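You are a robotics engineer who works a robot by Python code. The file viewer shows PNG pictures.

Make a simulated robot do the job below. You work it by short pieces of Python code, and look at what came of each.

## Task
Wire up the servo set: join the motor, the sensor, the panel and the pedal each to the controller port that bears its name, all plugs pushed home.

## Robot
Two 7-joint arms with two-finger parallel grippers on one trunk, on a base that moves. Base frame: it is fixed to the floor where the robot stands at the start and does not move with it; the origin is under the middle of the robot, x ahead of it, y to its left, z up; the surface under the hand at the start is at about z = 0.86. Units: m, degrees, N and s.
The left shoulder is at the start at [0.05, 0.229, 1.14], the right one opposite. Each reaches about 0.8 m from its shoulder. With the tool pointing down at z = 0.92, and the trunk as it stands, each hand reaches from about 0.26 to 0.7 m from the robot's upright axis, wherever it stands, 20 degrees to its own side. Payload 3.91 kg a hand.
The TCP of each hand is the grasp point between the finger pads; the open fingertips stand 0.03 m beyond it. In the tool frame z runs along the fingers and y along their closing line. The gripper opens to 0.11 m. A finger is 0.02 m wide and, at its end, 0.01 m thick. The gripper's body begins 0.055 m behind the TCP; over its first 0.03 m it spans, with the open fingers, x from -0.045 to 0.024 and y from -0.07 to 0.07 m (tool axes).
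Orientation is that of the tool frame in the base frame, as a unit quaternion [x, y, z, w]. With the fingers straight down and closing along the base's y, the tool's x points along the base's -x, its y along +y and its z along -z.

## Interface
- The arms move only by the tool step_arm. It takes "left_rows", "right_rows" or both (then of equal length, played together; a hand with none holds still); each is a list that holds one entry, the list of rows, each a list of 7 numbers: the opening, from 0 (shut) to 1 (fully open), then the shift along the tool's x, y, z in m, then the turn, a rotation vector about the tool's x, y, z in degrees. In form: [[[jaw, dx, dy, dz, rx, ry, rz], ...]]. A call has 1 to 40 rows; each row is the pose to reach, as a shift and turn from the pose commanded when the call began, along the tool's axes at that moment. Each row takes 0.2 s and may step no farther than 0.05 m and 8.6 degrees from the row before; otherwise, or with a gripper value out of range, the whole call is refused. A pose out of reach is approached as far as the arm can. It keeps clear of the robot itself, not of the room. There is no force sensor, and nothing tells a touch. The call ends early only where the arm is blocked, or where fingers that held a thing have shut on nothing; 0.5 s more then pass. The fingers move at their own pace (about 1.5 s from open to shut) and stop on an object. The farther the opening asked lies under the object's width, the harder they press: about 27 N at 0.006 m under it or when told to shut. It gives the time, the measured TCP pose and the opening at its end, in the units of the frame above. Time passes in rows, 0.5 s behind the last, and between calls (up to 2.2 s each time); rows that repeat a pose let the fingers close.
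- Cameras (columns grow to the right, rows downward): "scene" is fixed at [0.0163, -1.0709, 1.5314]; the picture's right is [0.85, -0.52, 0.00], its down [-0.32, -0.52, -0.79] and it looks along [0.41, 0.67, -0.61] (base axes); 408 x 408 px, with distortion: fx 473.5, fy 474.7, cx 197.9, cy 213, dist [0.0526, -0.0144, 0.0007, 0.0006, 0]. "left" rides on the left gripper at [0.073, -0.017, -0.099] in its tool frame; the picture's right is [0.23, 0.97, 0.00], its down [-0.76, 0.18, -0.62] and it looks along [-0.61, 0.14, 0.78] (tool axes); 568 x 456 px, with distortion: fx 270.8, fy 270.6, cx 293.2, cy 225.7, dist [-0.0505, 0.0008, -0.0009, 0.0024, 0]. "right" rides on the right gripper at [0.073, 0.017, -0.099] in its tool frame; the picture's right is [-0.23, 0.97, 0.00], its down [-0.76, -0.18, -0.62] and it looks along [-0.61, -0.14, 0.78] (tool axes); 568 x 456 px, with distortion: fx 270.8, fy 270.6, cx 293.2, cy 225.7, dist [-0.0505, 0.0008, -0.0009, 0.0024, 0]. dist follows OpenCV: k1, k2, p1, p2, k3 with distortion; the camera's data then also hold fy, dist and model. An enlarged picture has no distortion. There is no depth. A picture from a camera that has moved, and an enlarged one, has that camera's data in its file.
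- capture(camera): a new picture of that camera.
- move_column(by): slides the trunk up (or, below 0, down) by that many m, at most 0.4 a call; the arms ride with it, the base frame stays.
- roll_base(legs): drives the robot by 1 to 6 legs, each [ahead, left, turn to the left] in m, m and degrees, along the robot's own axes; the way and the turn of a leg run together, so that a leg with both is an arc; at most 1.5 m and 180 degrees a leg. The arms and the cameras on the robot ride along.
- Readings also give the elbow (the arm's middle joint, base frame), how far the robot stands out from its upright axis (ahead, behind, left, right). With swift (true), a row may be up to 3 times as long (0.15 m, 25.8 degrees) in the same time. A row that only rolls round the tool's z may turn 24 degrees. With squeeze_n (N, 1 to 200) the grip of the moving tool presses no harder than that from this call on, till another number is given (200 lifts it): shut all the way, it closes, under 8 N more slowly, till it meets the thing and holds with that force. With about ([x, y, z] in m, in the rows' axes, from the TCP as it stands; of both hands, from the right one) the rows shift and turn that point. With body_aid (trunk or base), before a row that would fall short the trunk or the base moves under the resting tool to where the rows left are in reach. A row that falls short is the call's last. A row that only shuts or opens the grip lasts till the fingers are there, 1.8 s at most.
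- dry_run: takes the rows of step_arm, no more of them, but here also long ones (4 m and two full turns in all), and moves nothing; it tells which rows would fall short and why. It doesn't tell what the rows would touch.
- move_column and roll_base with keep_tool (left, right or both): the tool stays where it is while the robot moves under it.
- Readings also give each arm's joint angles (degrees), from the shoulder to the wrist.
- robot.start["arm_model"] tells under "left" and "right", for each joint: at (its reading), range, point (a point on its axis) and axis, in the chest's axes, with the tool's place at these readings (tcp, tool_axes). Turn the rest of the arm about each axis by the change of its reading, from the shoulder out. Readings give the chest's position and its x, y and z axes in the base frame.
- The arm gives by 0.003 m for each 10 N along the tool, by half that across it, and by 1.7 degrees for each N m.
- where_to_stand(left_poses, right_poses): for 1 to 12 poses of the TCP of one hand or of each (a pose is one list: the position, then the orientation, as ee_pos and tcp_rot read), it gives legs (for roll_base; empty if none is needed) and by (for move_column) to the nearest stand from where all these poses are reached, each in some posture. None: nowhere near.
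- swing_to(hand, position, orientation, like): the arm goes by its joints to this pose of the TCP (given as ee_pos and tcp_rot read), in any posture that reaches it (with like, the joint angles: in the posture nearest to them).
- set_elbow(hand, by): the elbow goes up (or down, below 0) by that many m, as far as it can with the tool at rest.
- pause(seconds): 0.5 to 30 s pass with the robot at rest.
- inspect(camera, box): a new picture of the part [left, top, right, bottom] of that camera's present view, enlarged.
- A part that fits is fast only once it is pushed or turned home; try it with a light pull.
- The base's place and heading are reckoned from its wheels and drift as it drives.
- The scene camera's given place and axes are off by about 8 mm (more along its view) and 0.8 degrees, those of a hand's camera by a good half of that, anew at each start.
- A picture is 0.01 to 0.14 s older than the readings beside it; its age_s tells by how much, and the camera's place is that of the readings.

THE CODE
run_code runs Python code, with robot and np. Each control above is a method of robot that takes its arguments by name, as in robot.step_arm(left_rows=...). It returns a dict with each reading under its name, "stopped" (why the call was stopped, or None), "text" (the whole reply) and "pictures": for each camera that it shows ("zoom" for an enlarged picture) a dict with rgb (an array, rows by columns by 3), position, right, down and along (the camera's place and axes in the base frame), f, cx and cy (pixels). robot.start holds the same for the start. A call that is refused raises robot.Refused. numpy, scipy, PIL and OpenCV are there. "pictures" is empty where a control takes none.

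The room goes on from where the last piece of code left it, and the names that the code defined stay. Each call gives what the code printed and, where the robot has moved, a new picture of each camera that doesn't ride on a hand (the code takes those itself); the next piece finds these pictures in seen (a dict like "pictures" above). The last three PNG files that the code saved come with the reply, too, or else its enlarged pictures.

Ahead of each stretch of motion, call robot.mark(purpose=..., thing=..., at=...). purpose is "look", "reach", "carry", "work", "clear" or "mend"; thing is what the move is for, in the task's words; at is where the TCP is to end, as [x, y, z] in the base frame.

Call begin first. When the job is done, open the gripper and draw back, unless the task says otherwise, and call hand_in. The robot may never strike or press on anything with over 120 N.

Request:
begin()

```text
The code runs in /workdir/runs/start0.
time: 0.0
left_ee_pos: [0.4157, -0.0134, 1.2015]
left_tcp_rot: [-0.001, 1.0, 0.0, 0.0]
left_grip_width: 0.1101
left_joint angles: [114.9, 7.2, -76.0, 75.6, -68.8, 111.5, -104.5]
left_elbow: [0.3294, 0.2503, 1.273]
right_ee_pos: [0.3512, -0.421, 1.2187]
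right_tcp_rot: [0.0, 1.0, 0.0, 0.0]
right_grip_width: 0.11
right_joint angles: [-1.0, 124.0, 21.9, 93.3, 126.6, -105.0, 15.3]
right_elbow: [0.0714, -0.4817, 1.3168]
trunk travel left (down, up): [-0.36, 0.143]
robot x, y, heading: [0.0027, -0.0018, -0.1]
stands out: [0.461, 0.295, 0.315, 0.551]
chest position: [0.0009, 0.0002, 1.1406]
chest axes: [[1.0, 0.0, 0.0], [0.0, 1.0, 0.0], [0.0, 0.0, 1.0]]
at 0 s; pictures: scene
```

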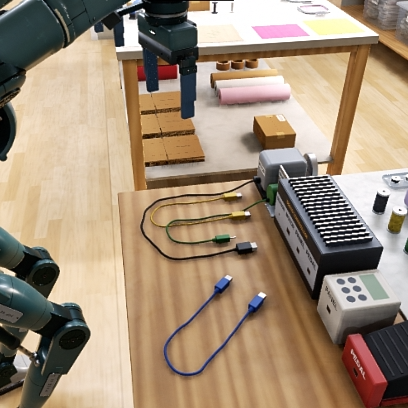

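```python
from PIL import Image
import cv2
print(robot.start.keys())
print(robot.start['arm_model'])
def save(p,name,scale=1):
    im=Image.fromarray(np.asarray(p['rgb']).astype(np.uint8))
    if scale!=1: im=im.resize((int(im.width*scale),int(im.height*scale)),Image.LANCZOS)
    im.save(name)
L0=robot.capture(camera='left'); R0=robot.capture(camera='right')
print(L0['text'])
print({k:v for k,v in L0['pictures']['left'].items() if k!='rgb'})
save(L0['pictures']['left'],'l.png',2);save(R0['pictures']['right'],'r.png',2)
Z=robot.inspect(camera='scene',box=[110,120,408,408])
print({k:v for k,v in Z['pictures']['zoom'].items() if k!='rgb'},Z['pictures']['zoom']['rgb'].shape)
save(Z['pictures']['zoom'],'z.png',2)
```

```text
dict_keys(['stopped', 'text', 'time', 'left_ee_pos', 'left_tcp_rot', 'left_grip_width', 'left_joint angles', 'left_elbow', 'right_ee_pos', 'right_tcp_rot', 'right_grip_width', 'right_joint angles', 'right_elbow', 'trunk travel left (down, up)', 'robot x, y, heading', 'stands out', 'chest position', 'chest axes', 'pictures', 'arm_model'])
{'left': {'at': [114.89, 7.24, -75.95, 75.58, -68.77, 111.53, -104.47], 'range': [[-66.0, 170.0], [-23.0, 147.0], [-147.0, 147.0], [2.0, 144.0], [-164.0, 164.0], [-115.0, 115.0], [-172.0, 172.0]], 'point': [[0.05, 0.1646, 0.0], [0.05, 0.229, 0.0], [0.1337, 0.2407, 0.0388], [0.3291, 0.2488, 0.1349], [0.3689, 0.1696, 0.1768], [0.4163, -0.0141, 0.2517], [0.4163, -0.0141, 0.1967]], 'axis': [[0.0, -1.0, 0.0], [-0.4209, 0.0, 0.9071], [-0.8999, -0.1261, -0.4175], [0.4361, -0.2408, -0.8671], [-0.2326, 0.9006, -0.367], [0.9682, 0.2501, -0.0001], [0.0001, 0.0001, 1.0]], 'slides': [False, False, False, False, False, False, False], 'tcp': [0.4163, -0.0142, 0.0617], 'tool_axes': [[-1.0, -0.0002, 0.0001], [-0.0002, 1.0, -0.0001], [-0.0001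, -0.0001, -1.0]]}, 'right': {'at': [-1.02, 124.04, 21.86, 93.3, 126.6, -105.02, 15.34], 'range': [[-66.0, 170.0], [-23.0, 147.0], [-147.0, 147.0], [2.0, 144.0], [-164.0, 164.0], [-115.0, 115.0], [-172.0, 172.0]], 'point': [[0.05, -0.1646, 0.0], [0.05, -0.229, 0.0], [0.0509, -0.3061, 0.052], [0.0718, -0.4817, 0.1793], [0.1625, -0.4735, 0.2157], [0.3525, -0.4213, 0.2686], [0.3524, -0.4213, 0.2136]], 'axis': [[0.0, -1.0, 0.0], [-0.9998, 0.0, 0.0179], [0.01, -0.8287, 0.5597], [-0.3584, 0.5195, 0.7756], [0.9314, 0.2557, 0.2591], [0.2649, -0.9643, -0.0004], [-0.0002, 0.0004, -1.0]], 'slides': [False, False, False, False, False, False, False], 'tcp': [0.3524, -0.4212, 0.0786], 'tool_axes': [[-1.0, -0.0003, 0.0002], [-0.0003, 1.0, 0.0004], [-0.0002, 0.0004, -1.0]]}}
taken
{'position': array([ 0.3431, -0.0293,  1.2998]), 'right': array([-2.269e-01,  9.739e-01, -2.000e-04]), 'down': array([0.7627, 0.1778, 0.6217]), 'along': array([ 0.6055,  0.1409, -0.7832]), 'f': 270.8, 'cx': 293.2, 'cy': 225.7, 'fy': 270.6, 'dist': array([-0.0505,  0.0008, -0.0009,  0.0024,  0.    ]), 'model': 'radial', 'age_s': 0.086}
{'position': array([ 0.0163, -1.0709,  1.5314]), 'right': array([ 0.8519, -0.5237,  0.    ]), 'down': array([-0.3213, -0.5225, -0.7898]), 'along': array([ 0.4136,  0.6728, -0.6134]), 'f': 653.7, 'cx': 121.0, 'cy': 134.8, 'age_s': 0.073} (408, 408, 3)
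at 0 s; pictures: l.png, r.png, z.png
```

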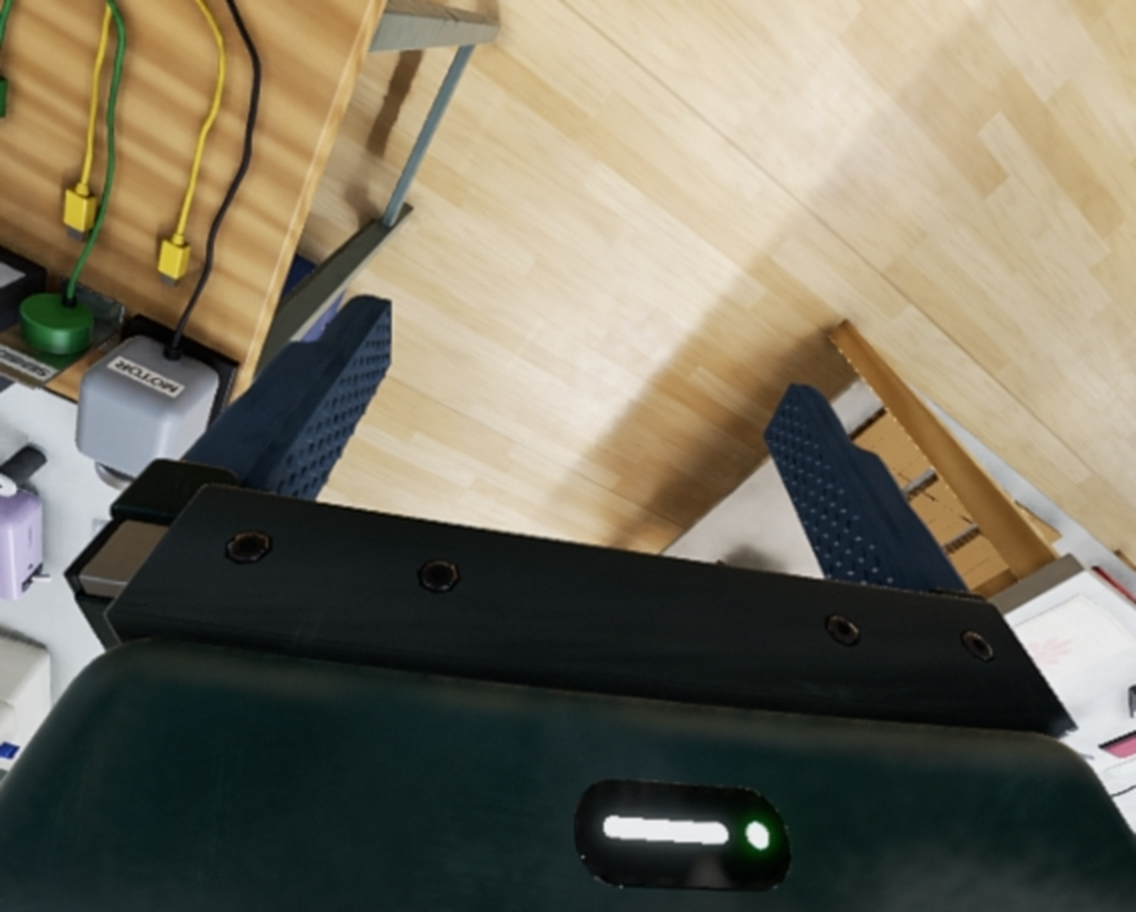

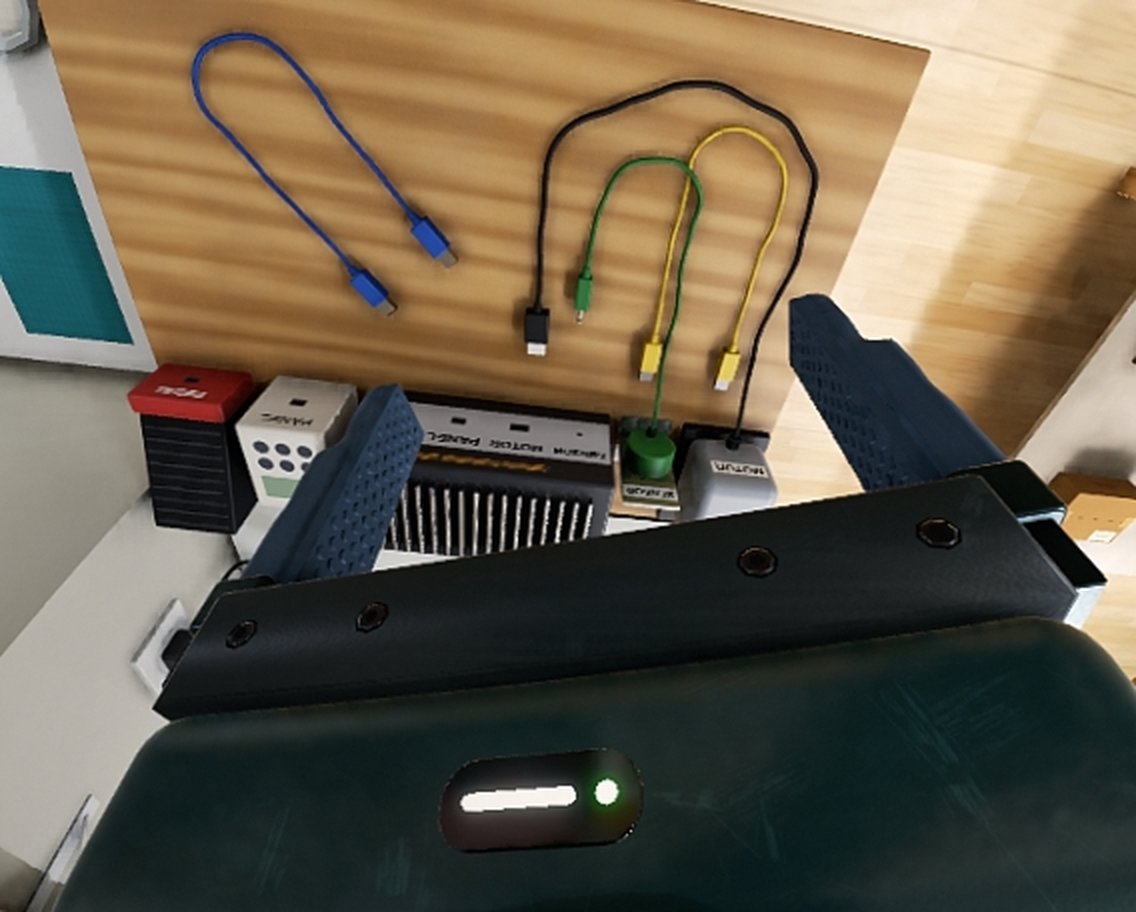

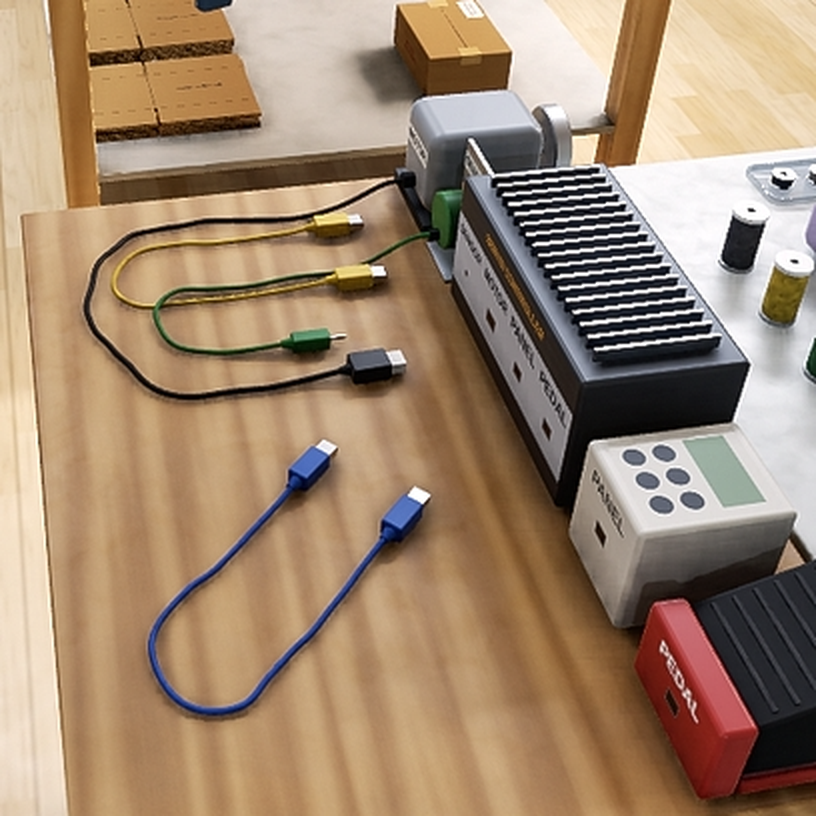

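```python
def zoom(cam,box,name=None,scale=2):
    Z=robot.inspect(camera=cam,box=[int(b) for b in box])['pictures']['zoom']
    if name: save(Z,name,scale)
    return Z
Za=zoom('right',[160,95,240,170],'a.png')
Zb=zoom('right',[250,120,380,220],'b.png')
Zc=zoom('right',[190,175,320,255],'c.png')
print(Za['rgb'].shape,Za['f'])
```

```text
(453, 568, 3) 1568.1
at 0 s; pictures: a.png, b.png, c.png
```

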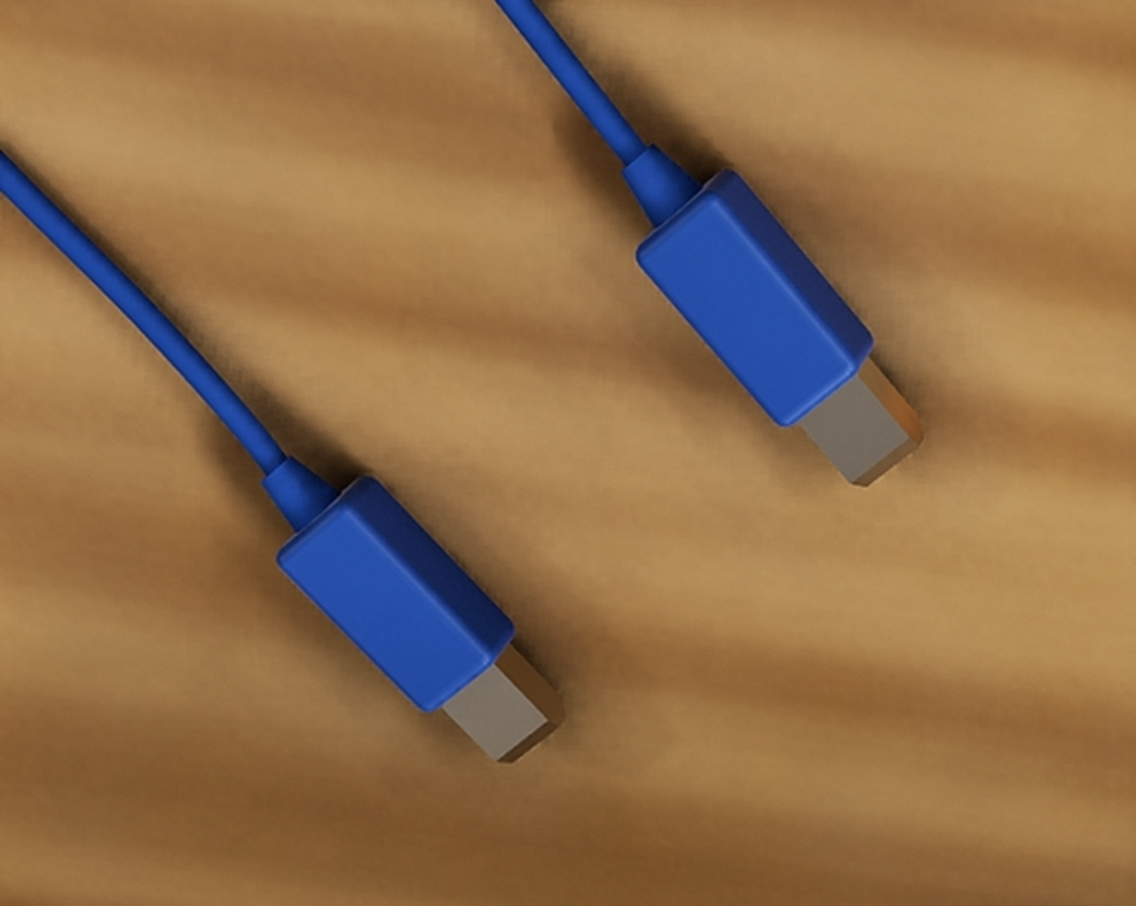

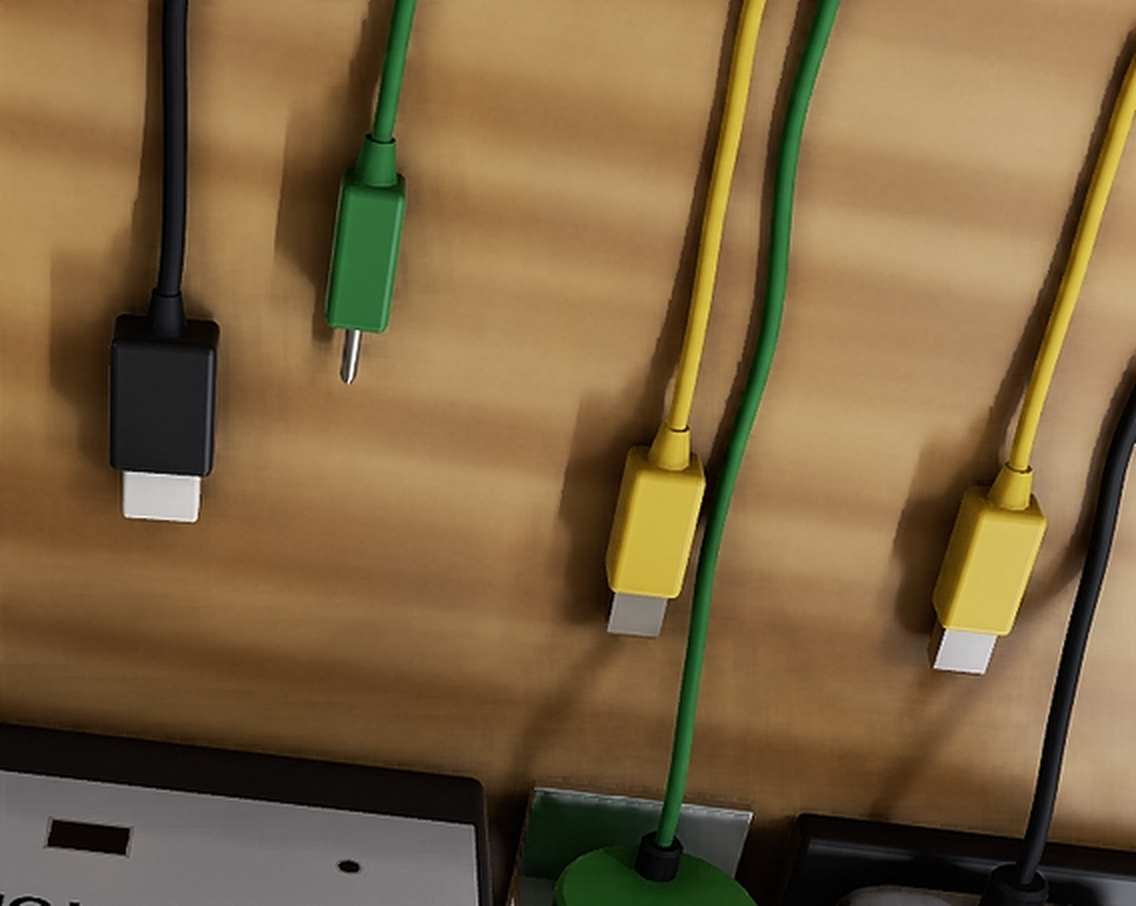

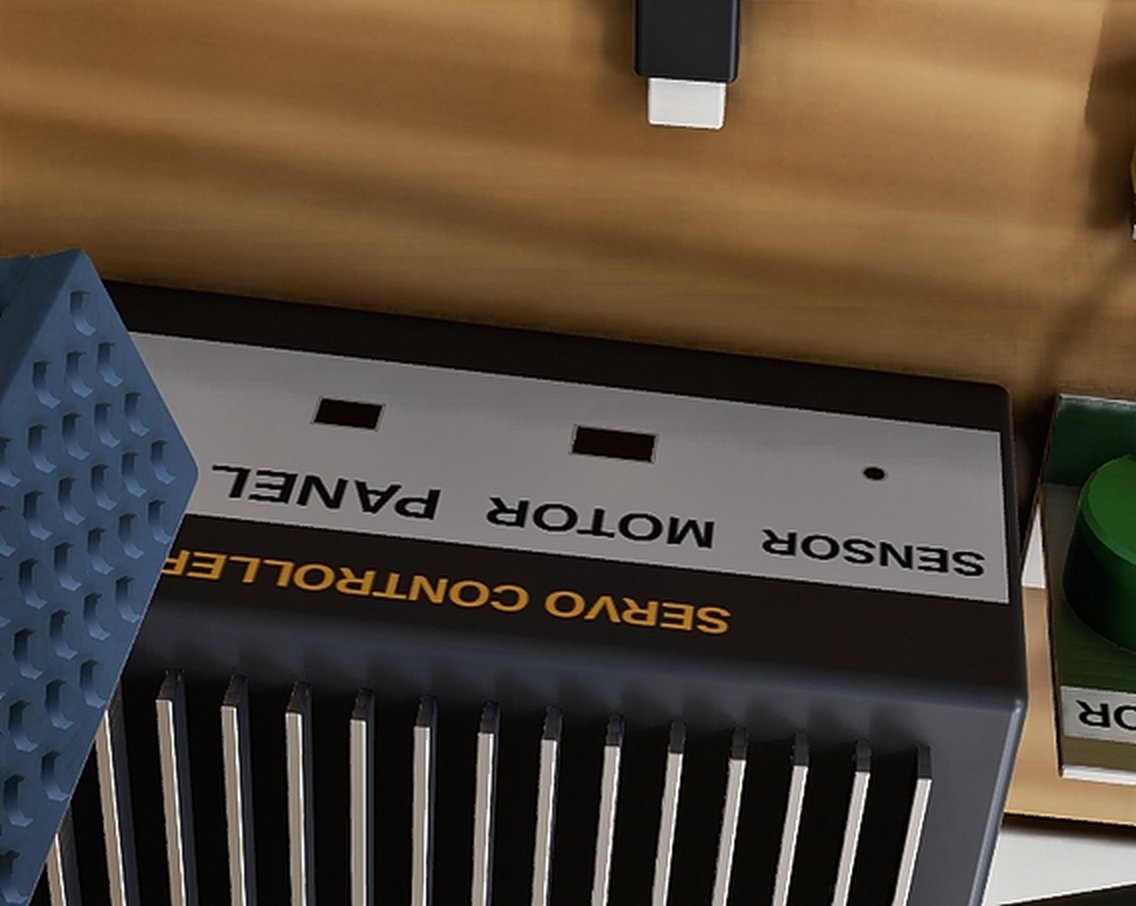

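```python
Sa=zoom('scene',[262,190,340,300],'a.png',2.5)
Sb=zoom('scene',[305,280,390,400],'b.png',2.5)
Sc=zoom('scene',[200,185,275,265],'c.png',2.5)
```

```text
at 0 s; pictures: a.png, b.png, c.png
```

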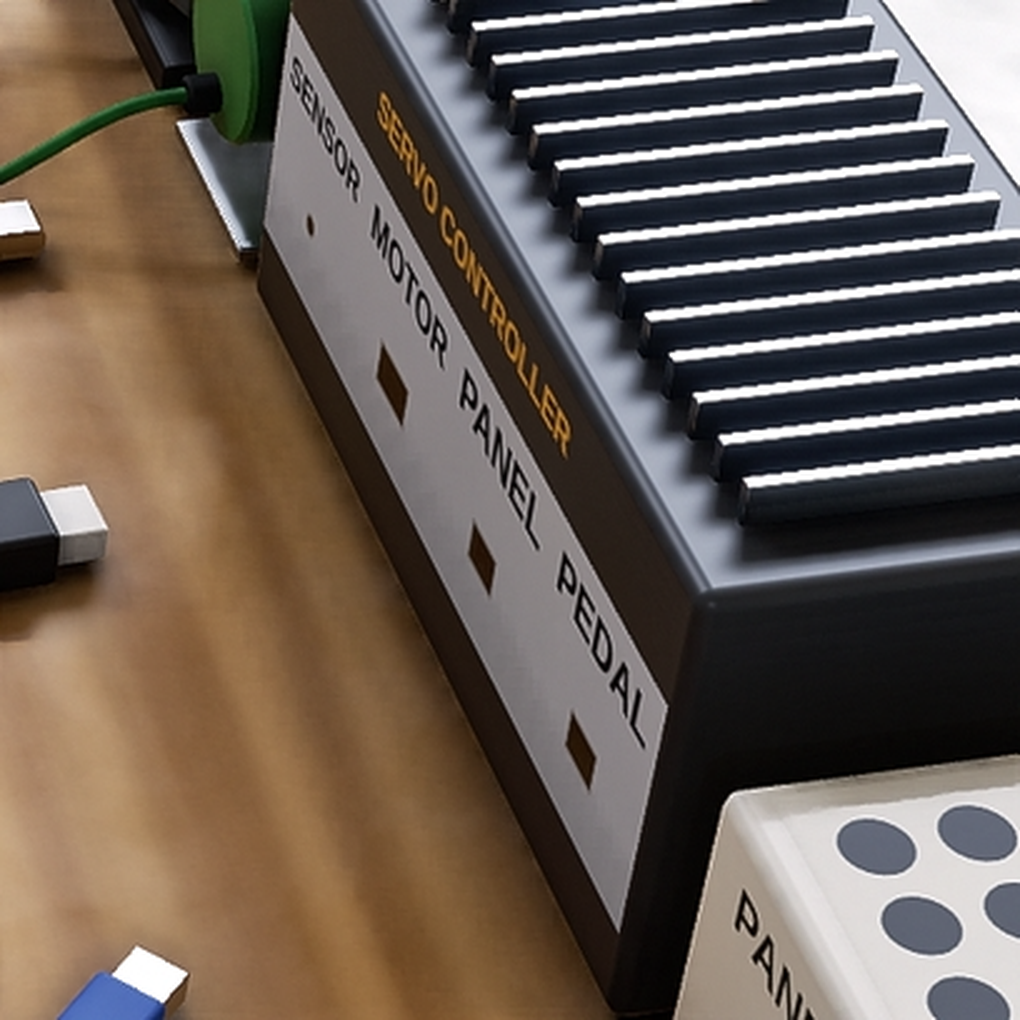

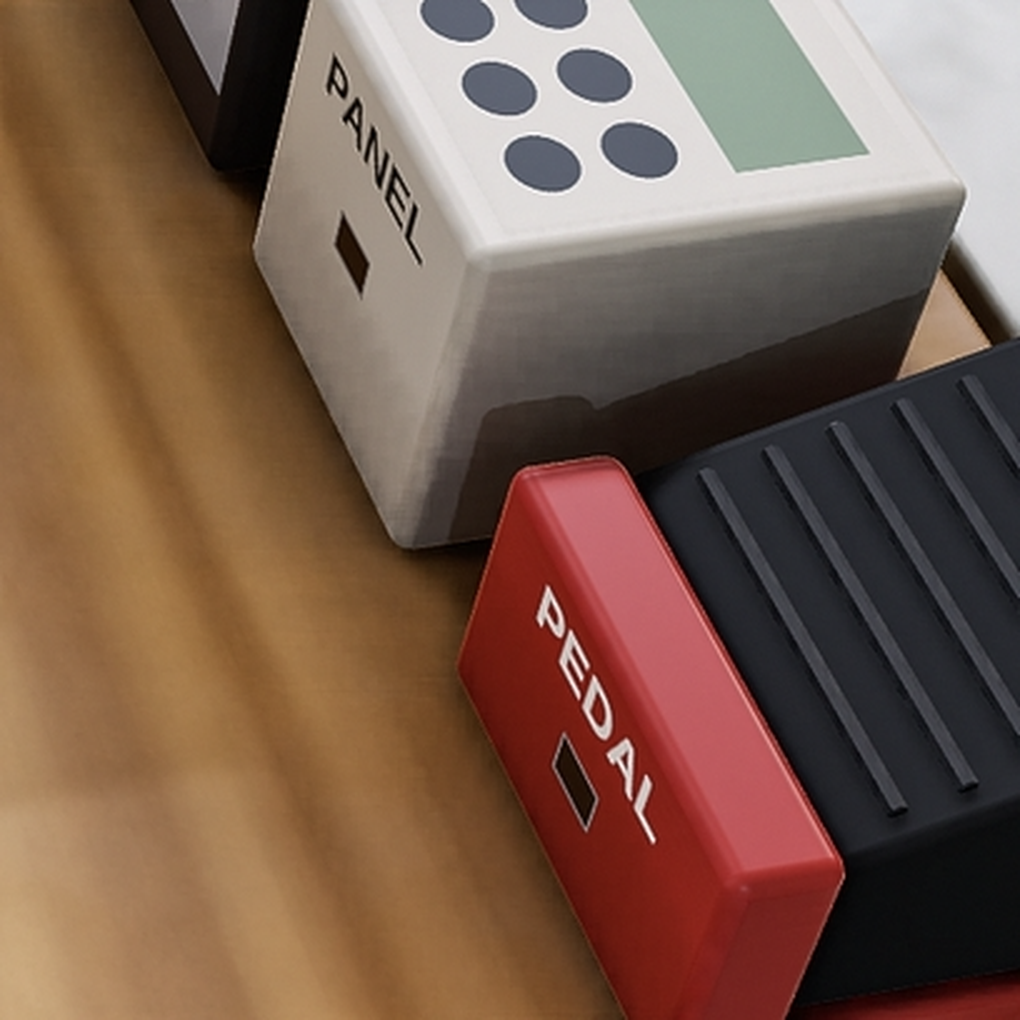

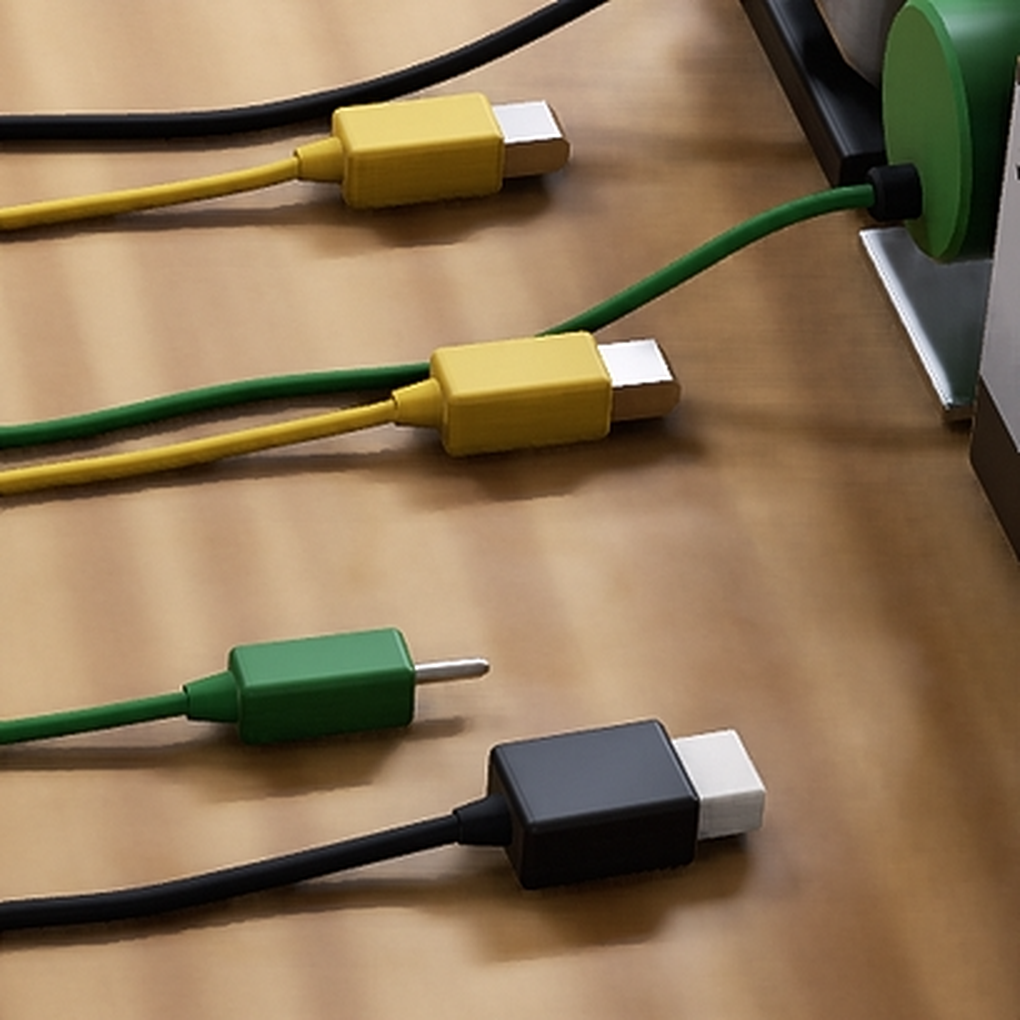

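```python
def ray(p,U,V,s=1):
    u=(U+0.5)/s-0.5; v=(V+0.5)/s-0.5
    fy=p.get('fy',p['f'])
    if 'dist' in p and p['dist'] is not None:
        K=np.array([[p['f'],0,p['cx']],[0,fy,p['cy']],[0,0,1]])
        xy=cv2.undistortPoints(np.array([[[u,v]]],float),K,np.array(p['dist'],float))[0,0]
    else: xy=np.array([(u-p['cx'])/p['f'],(v-p['cy'])/fy])
    d=np.array(p['along'])+xy[0]*np.array(p['right'])+xy[1]*np.array(p['down'])
    return np.array(p['position'],float),d/np.linalg.norm(d)
def tri(rays):
    A=np.zeros((3,3));b=np.zeros(3)
    for o,d in rays:
        M=np.eye(3)-np.outer(d,d);A+=M;b+=M@o
    x=np.linalg.solve(A,b)
    return x,[np.linalg.norm(np.cross(x-o,d)) for o,d in rays]
def onz(r,z):
    o,d=r; return o+d*(z-o[2])/d[2]
def proj(p,X,s=1):
    q=np.array(X)-p['position']
    x=q@p['right']/(q@p['along']); y=q@p['down']/(q@p['along'])
    fy=p.get('fy',p['f'])
    if 'dist' in p and p['dist'] is not None:
        k1,k2,p1,p2,k3=p['dist']; r2=x*x+y*y; k=1+k1*r2+k2*r2*r2+k3*r2**3
        x,y=x*k+2*p1*x*y+p2*(r2+2*x*x), y*k+p1*(r2+2*y*y)+2*p2*x*y
    return np.array([(p['f']*x+p['cx']+.5)*s-.5,(fy*y+p['cy']+.5)*s-.5])
np.set_printoptions(precision=4,suppress=True)
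for n,a,b in [('sensor',(874,473),(311,225)),('motor',(613,443),(393,383)),('panel',(348,413),(482,559))]:
    print(n,tri([ray(Zc,*a,2),ray(Sa,*b,2.5)]))
for n,a,b in [('green tip',(347,381),(488,666)),('black tip top R',(123,518),(765,790)),('black tip top L',(198,521),(736,731)),('y1 tip R',(608,632),(671,379)),('y1 L',(657,636),(655,340)),('y2 R',(934,668),(562,136)),('y2L',(986,672),(545,101))]:
    print(n,tri([ray(Zb,*a,2),ray(Sc,*b,2.5)]))
Zd=zoom('right',[60,170,185,250],'a.png')
Sd=zoom('scene',[205,265,275,325],'b.png',2.5)
Ze=zoom('left',[0,60,130,200],'c.png')
```

```text
sensor (array([ 0.5797, -0.4816,  0.9067]), [np.float64(0.003052419829761905), np.float64(0.00305241982976192)])
motor (array([ 0.5589, -0.5351,  0.9067]), [np.float64(0.0031511271106225316), np.float64(0.0031511271106225967)])
panel (array([ 0.5382, -0.5884,  0.9062]), [np.float64(0.0029245570226416667), np.float64(0.002924557022641464)])
green tip (array([ 0.4843, -0.4593,  0.8697]), [np.float64(0.002500963572650646), np.float64(0.002500963572650575)])
black tip top R (array([ 0.5015, -0.5124,  0.8744]), [np.float64(0.002369003681454481), np.float64(0.002369003681454381)])
black tip top L (array([ 0.5068, -0.4974,  0.8732]), [np.float64(0.0026636742735420557), np.float64(0.0026636742735419226)])
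y1 tip R (array([ 0.5535, -0.4169,  0.8736]), [np.float64(0.002539534500566703), np.float64(0.0025395345005670396)])
y1 L (array([ 0.5573, -0.4066,  0.8737]), [np.float64(0.002862985321519456), np.float64(0.0028629853215198123)])
y2 R (array([ 0.5794, -0.3477,  0.8738]), [np.float64(0.0027995718673477572), np.float64(0.002799571867347723)])
y2L (array([ 0.5836, -0.3364,  0.8733]), [np.float64(0.0028934236105159932), np.float64(0.0028934236105159572)])
at 0 s; pictures: a.png, b.png, c.png
```

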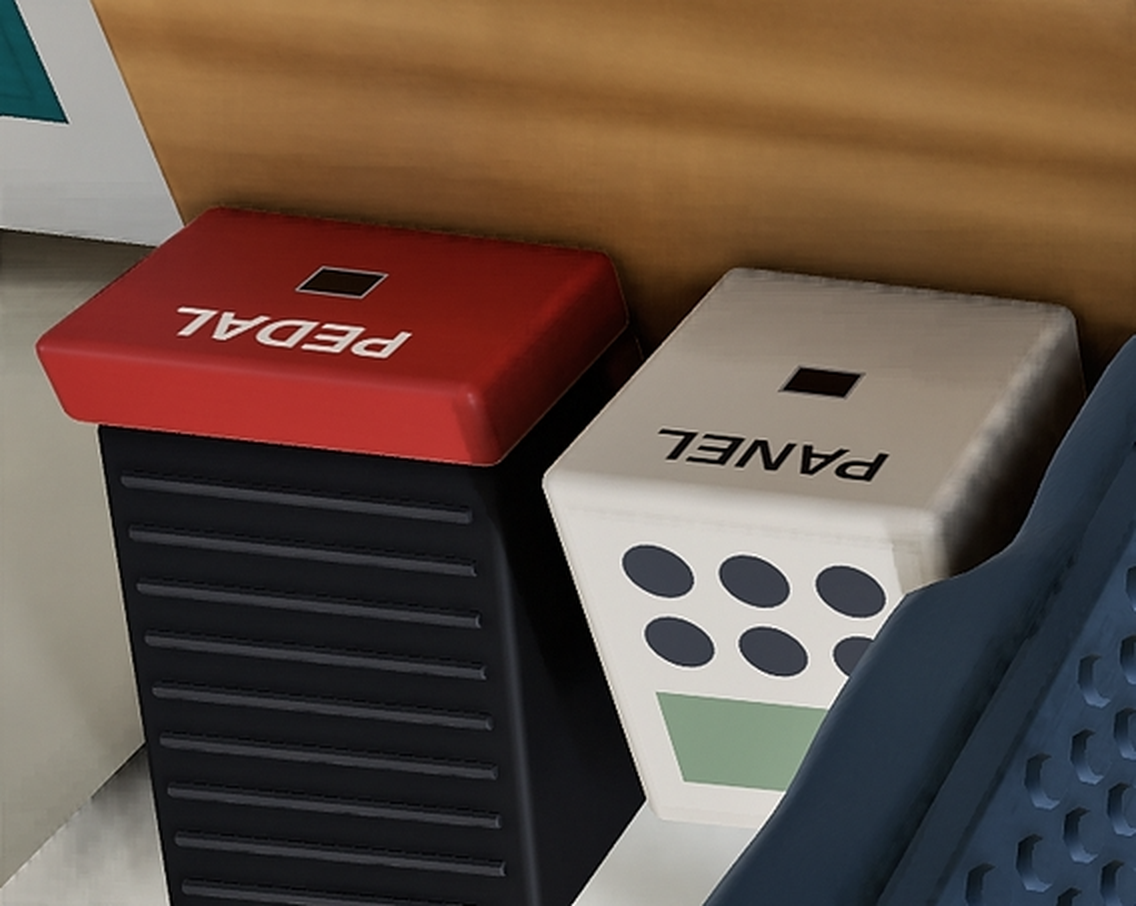

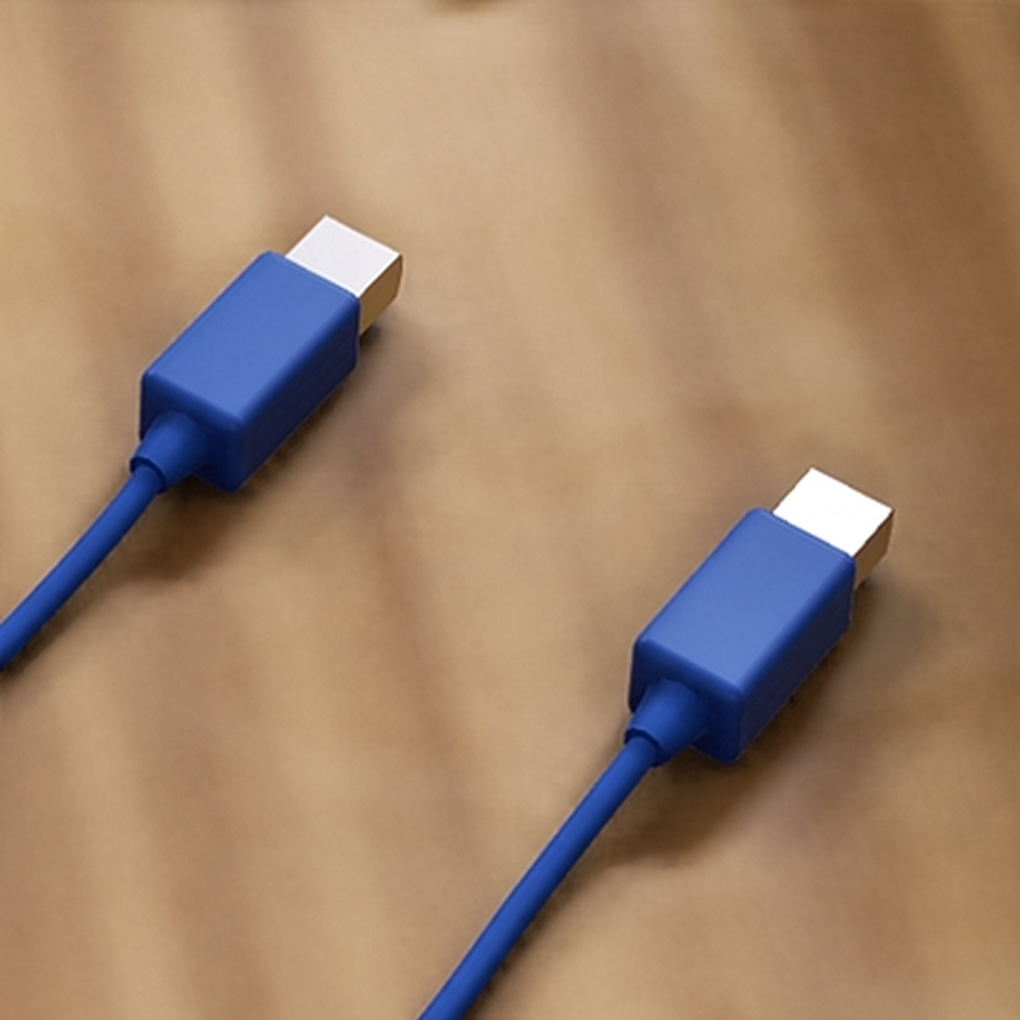

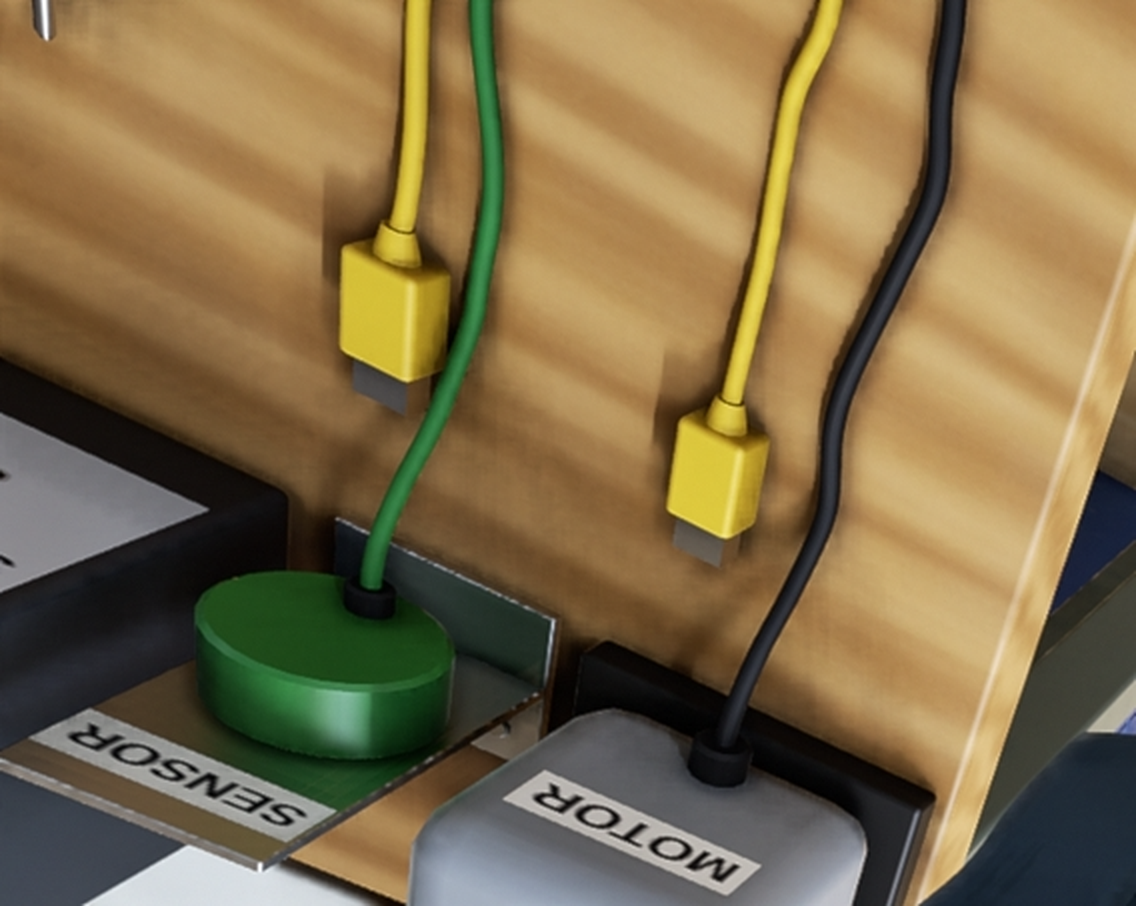

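```python
PR=R0['pictures']['right']
yaw=np.radians(-21.2); eu=np.array([np.cos(yaw),np.sin(yaw),0]); ev=np.array([-np.sin(yaw),np.cos(yaw),0]); ez=np.array([0,0,1.])
def uvz(X): return np.array([X@eu,X@ev,X[2]])
def T(a,b): return tri([a,b])[0]
print('table corner',onz(ray(PR,930,50,2),.86),uvz(onz(ray(PR,930,50,2),.86)),uvz(onz(ray(PR,700,2,2),.86)),uvz(onz(ray(PR,40,2,2),.86)),uvz(onz(ray(PR,155,365,2),.86)))
print('panel dev',[uvz(T(ray(Zd,*a,2),ray(Sb,*b,2.5))) for a,b in [((797,368),(362,295)),((862,374),(335,243)),((847,397),(343,214)),((781,392),(370,265))]])
print('pedal dev',[uvz(T(ray(Zd,*a,2),ray(Sb,*b,2.5))) for a,b in [((323,268),(587,827)),((385,273),(555,767)),((361,296),(565,736)),((300,291),(597,797))]])
print('panel port',[uvz(T(ray(Zc,*a,2),ray(Sa,*b,2.5))) for a,b in [((321,398),(490,595)),((383,404),(469,555)),((377,429),(475,522)),((314,423),(496,563))]])
print('motor port',[uvz(T(ray(Zc,*a,2),ray(Sa,*b,2.5))) for a,b in [((575,426),(404,425)),((656,433),(378,375)),((653,461),(382,341)),((572,454),(408,392))]])
print('blue1 tip',[uvz(T(ray(Za,*a,2),ray(Sd,*b,2.5))) for a,b in [((851,483),(399,253)),((909,438),(327,215))]])
print('blue2 tip',[uvz(T(ray(Za,*a,2),ray(Sd,*b,2.5))) for a,b in [((497,761),(892,509)),((547,717),(813,468))]])
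def onu(r,u):
    o,d=r; return o+d*(u-o@eu)/(d@eu)
print('ctrl top',uvz(onu(ray(Zc,1018,703,2),.715)),'fins',uvz(onu(ray(Zc,924,778,2),.725)))
print('panel top',uvz(T(ray(Zd,550,478,2),ray(Sb,478,260,2.5))),'pedal top',uvz(T(ray(Zd,42,350,2),ray(Sb,738,888,2.5))))
def plen(pts):
    P=np.array([onz(ray(PR,*p,2),.863) for p in pts]); return np.linalg.norm(np.diff(P,axis=0),axis=1).sum(),np.array([uvz(p)[:2] for p in P])
print('yellow',plen([(655,338),(668,270),(682,200),(695,155),(715,133),(740,128),(770,145),(785,180),(777,225),(757,265),(745,310),(733,350)]))
print('green',plen([(655,425),(668,350),(680,280),(695,225),(700,190),(685,165),(655,159),(625,167),(603,200),(592,240),(586,275)]))
print('blue',plen([(418,218),(370,165),(330,115),(300,70),(260,40),(225,38),(200,55),(195,85),(215,120),(265,175),(310,220),(358,272)]))
zoom('right',[305,55,400,131],'a.png');zoom('scene',[135,185,203,253],'b.png',2.5);zoom('scene',[0,200,208,408],'c.png',2.5)
```

```text
table corner [ 0.3382 -0.1719  0.86  ] [ 0.3775 -0.038   0.86  ] [ 0.3776 -0.2047  0.86  ] [ 0.4238 -0.6611  0.86  ] [ 0.7179 -0.6672  0.86  ]
panel dev [array([ 0.7148, -0.5104,  0.9013]), array([ 0.7147, -0.4967,  0.9011]), array([ 0.715 , -0.4966,  0.9095]), array([ 0.7151, -0.5101,  0.91  ])]
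pedal dev [array([ 0.7152, -0.6191,  0.8832]), array([ 0.7151, -0.6062,  0.8828]), array([ 0.7152, -0.6061,  0.8922]), array([ 0.7155, -0.6188,  0.8922])]
panel port [array([ 0.7145, -0.3606,  0.9019]), array([ 0.7148, -0.3473,  0.9013]), array([ 0.715 , -0.3471,  0.9103]), array([ 0.7148, -0.3603,  0.9108])]
motor port [array([ 0.7146, -0.3055,  0.902 ]), array([ 0.7146, -0.2878,  0.9015]), array([ 0.7147, -0.2876,  0.9113]), array([ 0.7148, -0.3051,  0.9114])]
blue1 tip [array([ 0.5818, -0.37  ,  0.8736]), array([ 0.574 , -0.3617,  0.8739])]
blue2 tip [array([ 0.6328, -0.4244,  0.8724]), array([ 0.6246, -0.4162,  0.8727])]
ctrl top [ 0.715  -0.2099  0.9724] fins [ 0.725  -0.2275  0.986 ]
panel top [ 0.7169 -0.5406  0.9457] pedal top [ 0.7181 -0.6551  0.9193]
yellow (np.float64(0.398692704703008), array([[ 0.6232, -0.1823],
       [ 0.5592, -0.185 ],
       [ 0.5024, -0.1869],
       [ 0.4693, -0.185 ],
       [ 0.4526, -0.1741],
       [ 0.4466, -0.1567],
       [ 0.4541, -0.1309],
       [ 0.476 , -0.1111],
       [ 0.5097, -0.1056],
       [ 0.544 , -0.1111],
       [ 0.5848, -0.1086],
       [ 0.6249, -0.1072]]))
green (np.float64(0.3882409693707673), array([[ 0.7199, -0.1611],
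       [ 0.6336, -0.1676],
       [ 0.5663, -0.1728],
       [ 0.5196, -0.1718],
       [ 0.493 , -0.1748],
       [ 0.4772, -0.1908],
       [ 0.4764, -0.2144],
       [ 0.4851, -0.2359],
       [ 0.5112, -0.2488],
       [ 0.5433, -0.2528],
       [ 0.5732, -0.2536]]))
blue (np.float64(0.3922697078766759), array([[ 0.5444, -0.3951],
       [ 0.5088, -0.4307],
       [ 0.4776, -0.4576],
       [ 0.4509, -0.4759],
       [ 0.4353, -0.5018],
       [ 0.4364, -0.5268],
       [ 0.4484, -0.5474],
       [ 0.4678, -0.5558],
       [ 0.4899, -0.546 ],
       [ 0.5255, -0.5148],
       [ 0.5566, -0.484 ],
       [ 0.5962, -0.4489]]))
at 0 s; pictures: a.png, b.png, c.png
```

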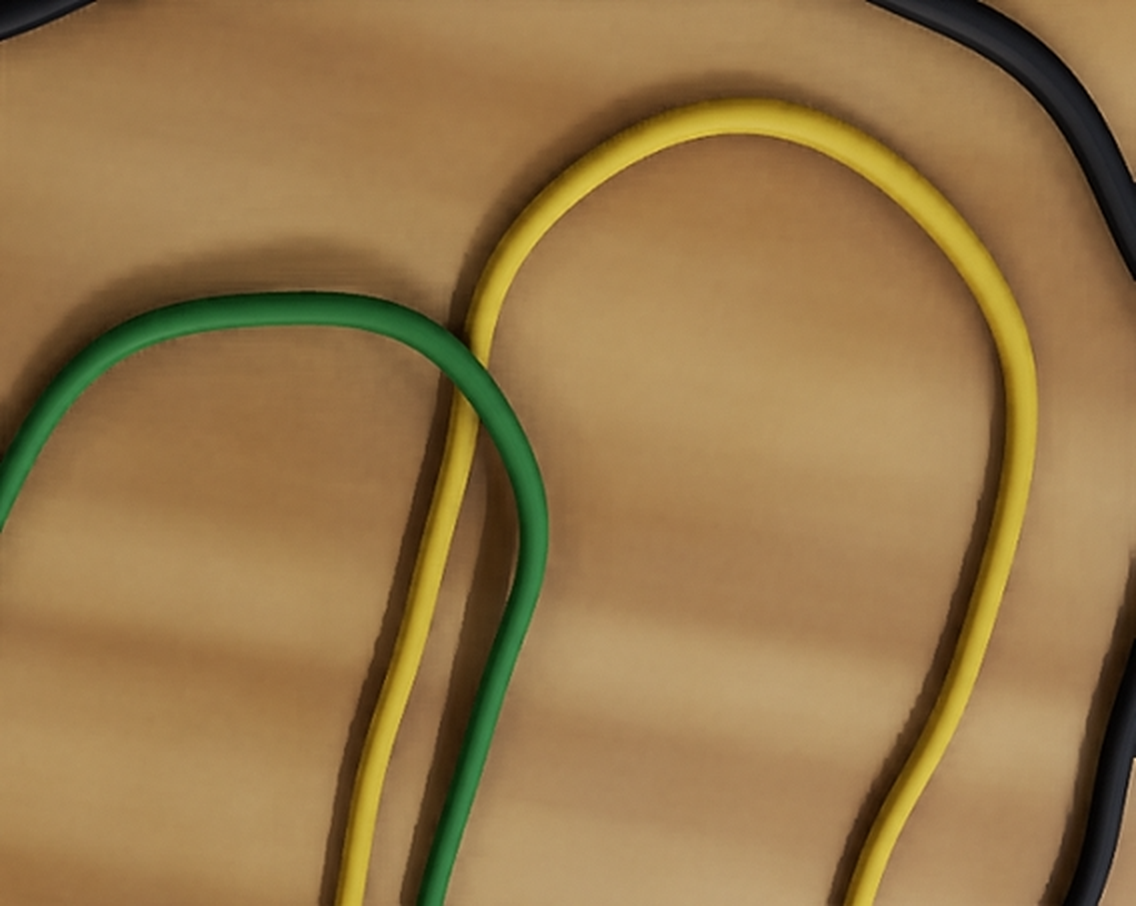

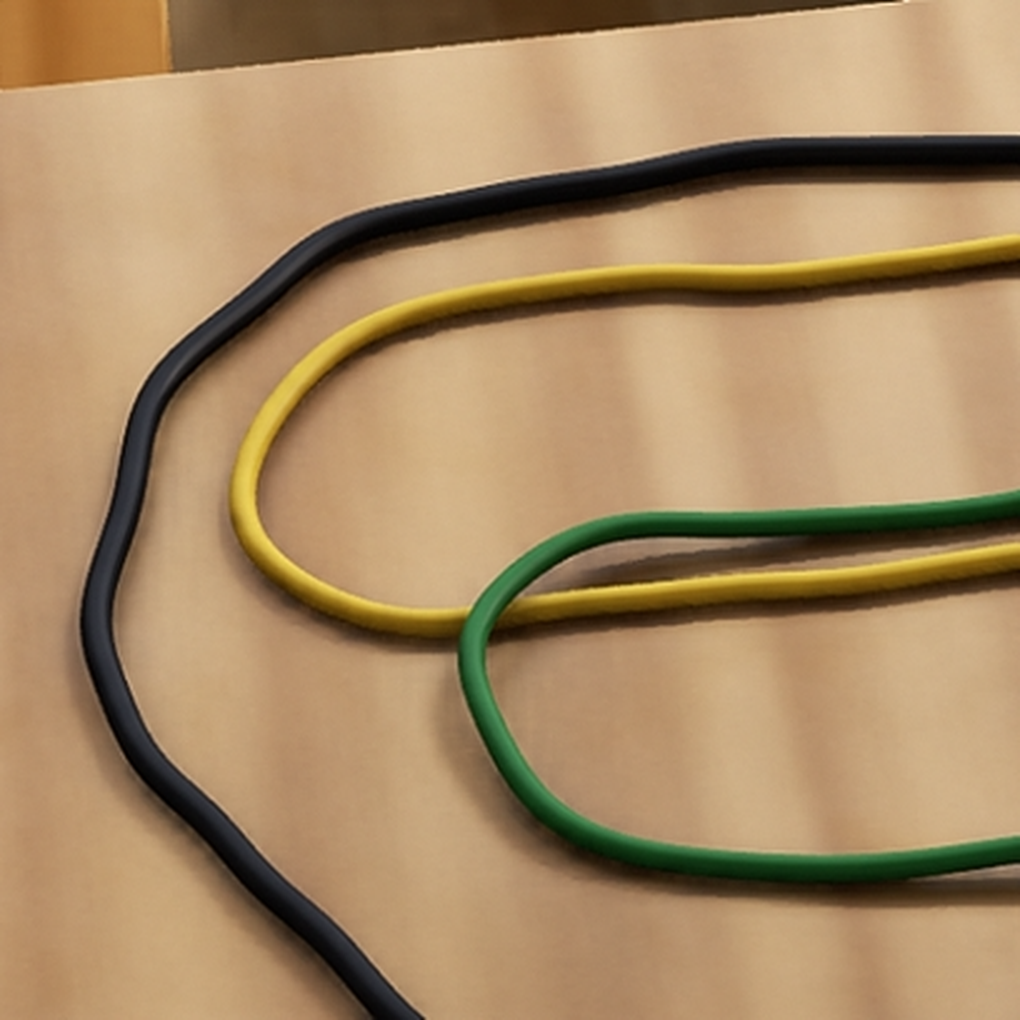

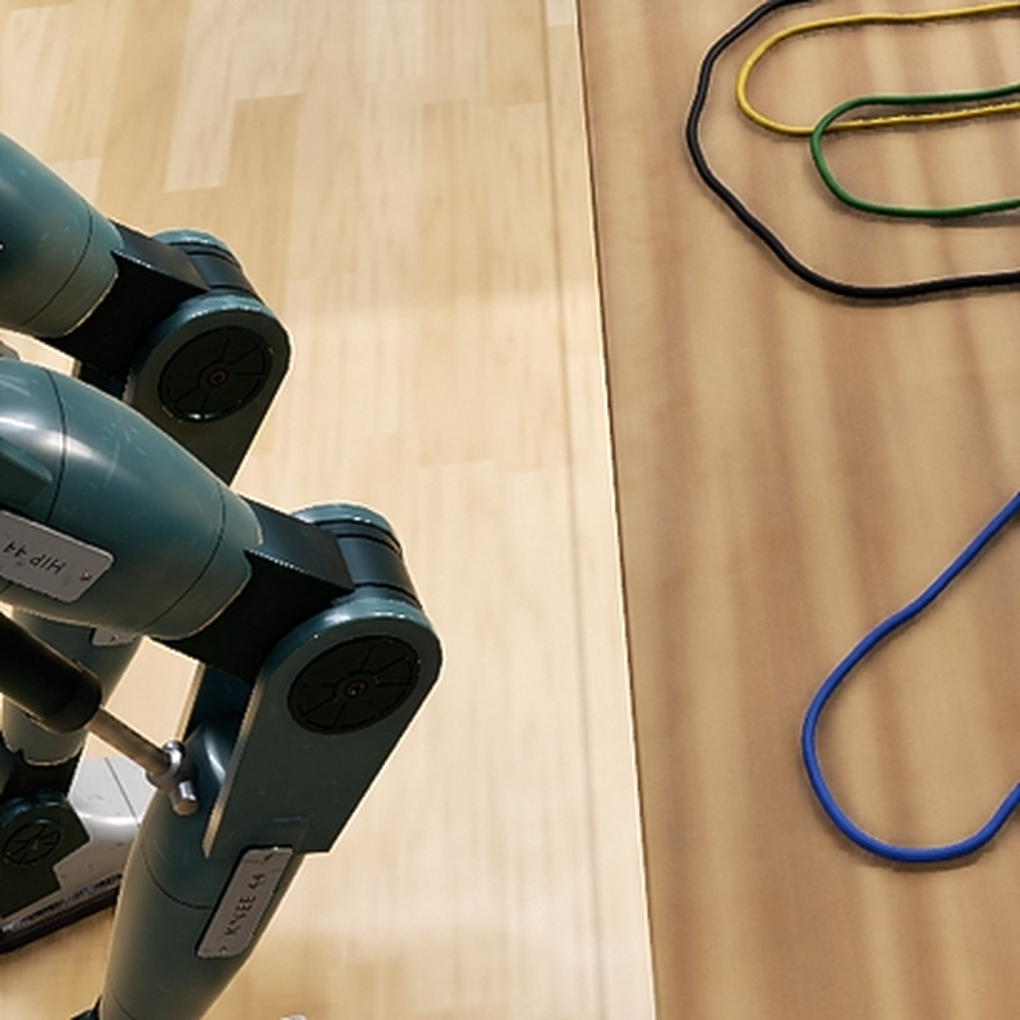

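```python
from scipy.spatial.transform import Rotation as Rot, Slerp
def W(u,v,z): return u*eu+v*ev+z*ez
def Rtool(yawdeg,tilt):
    a=np.radians(yawdeg);t=np.radians(tilt)
    f=np.array([np.cos(a),np.sin(a),0]);l=np.array([-np.sin(a),np.cos(a),0])
    z=f*np.sin(t)-ez*np.cos(t); y=l; x=np.cross(y,z)
    return np.column_stack([x,y,z])
def pose(p,R): return [float(a) for a in list(p)+list(Rot.from_matrix(R).as_quat())]
Zk=zoom('scene',[0,200,208,408])
o,d=ray(Zk,355,688,2.5)
for y in (-.12,-.15,-.18,-.21): print(o+d*(y-o[1])/d[1])
TILT=20
ps=[pose(W(.70,v,z),Rtool(-21.2,TILT)) for v,z in [(-.239,.928),(-.411,.928),(-.503,.928),(-.613,.91)]]+[pose(W(.63,-.108,.89),Rtool(-21.2,TILT)),pose(W(.55,-.39,.89),Rtool(22,TILT)),pose(W(.6,-.44,.89),Rtool(22,TILT))]
r=robot.where_to_stand(right_poses=ps);print(r['text'])
zoom('left',[130,0,290,170],'a.png')
zoom('right',[0,0,200,200],'b.png')
```

```text
[ 0.1636 -0.12    0.3661]
[ 0.159  -0.15    0.4029]
[ 0.1543 -0.18    0.4396]
[ 0.1497 -0.21    0.4764]
legs: [[0.0, -0.225, 0.0]]
by: 0.0
at 0 s; pictures: scene, a.png, b.png
```

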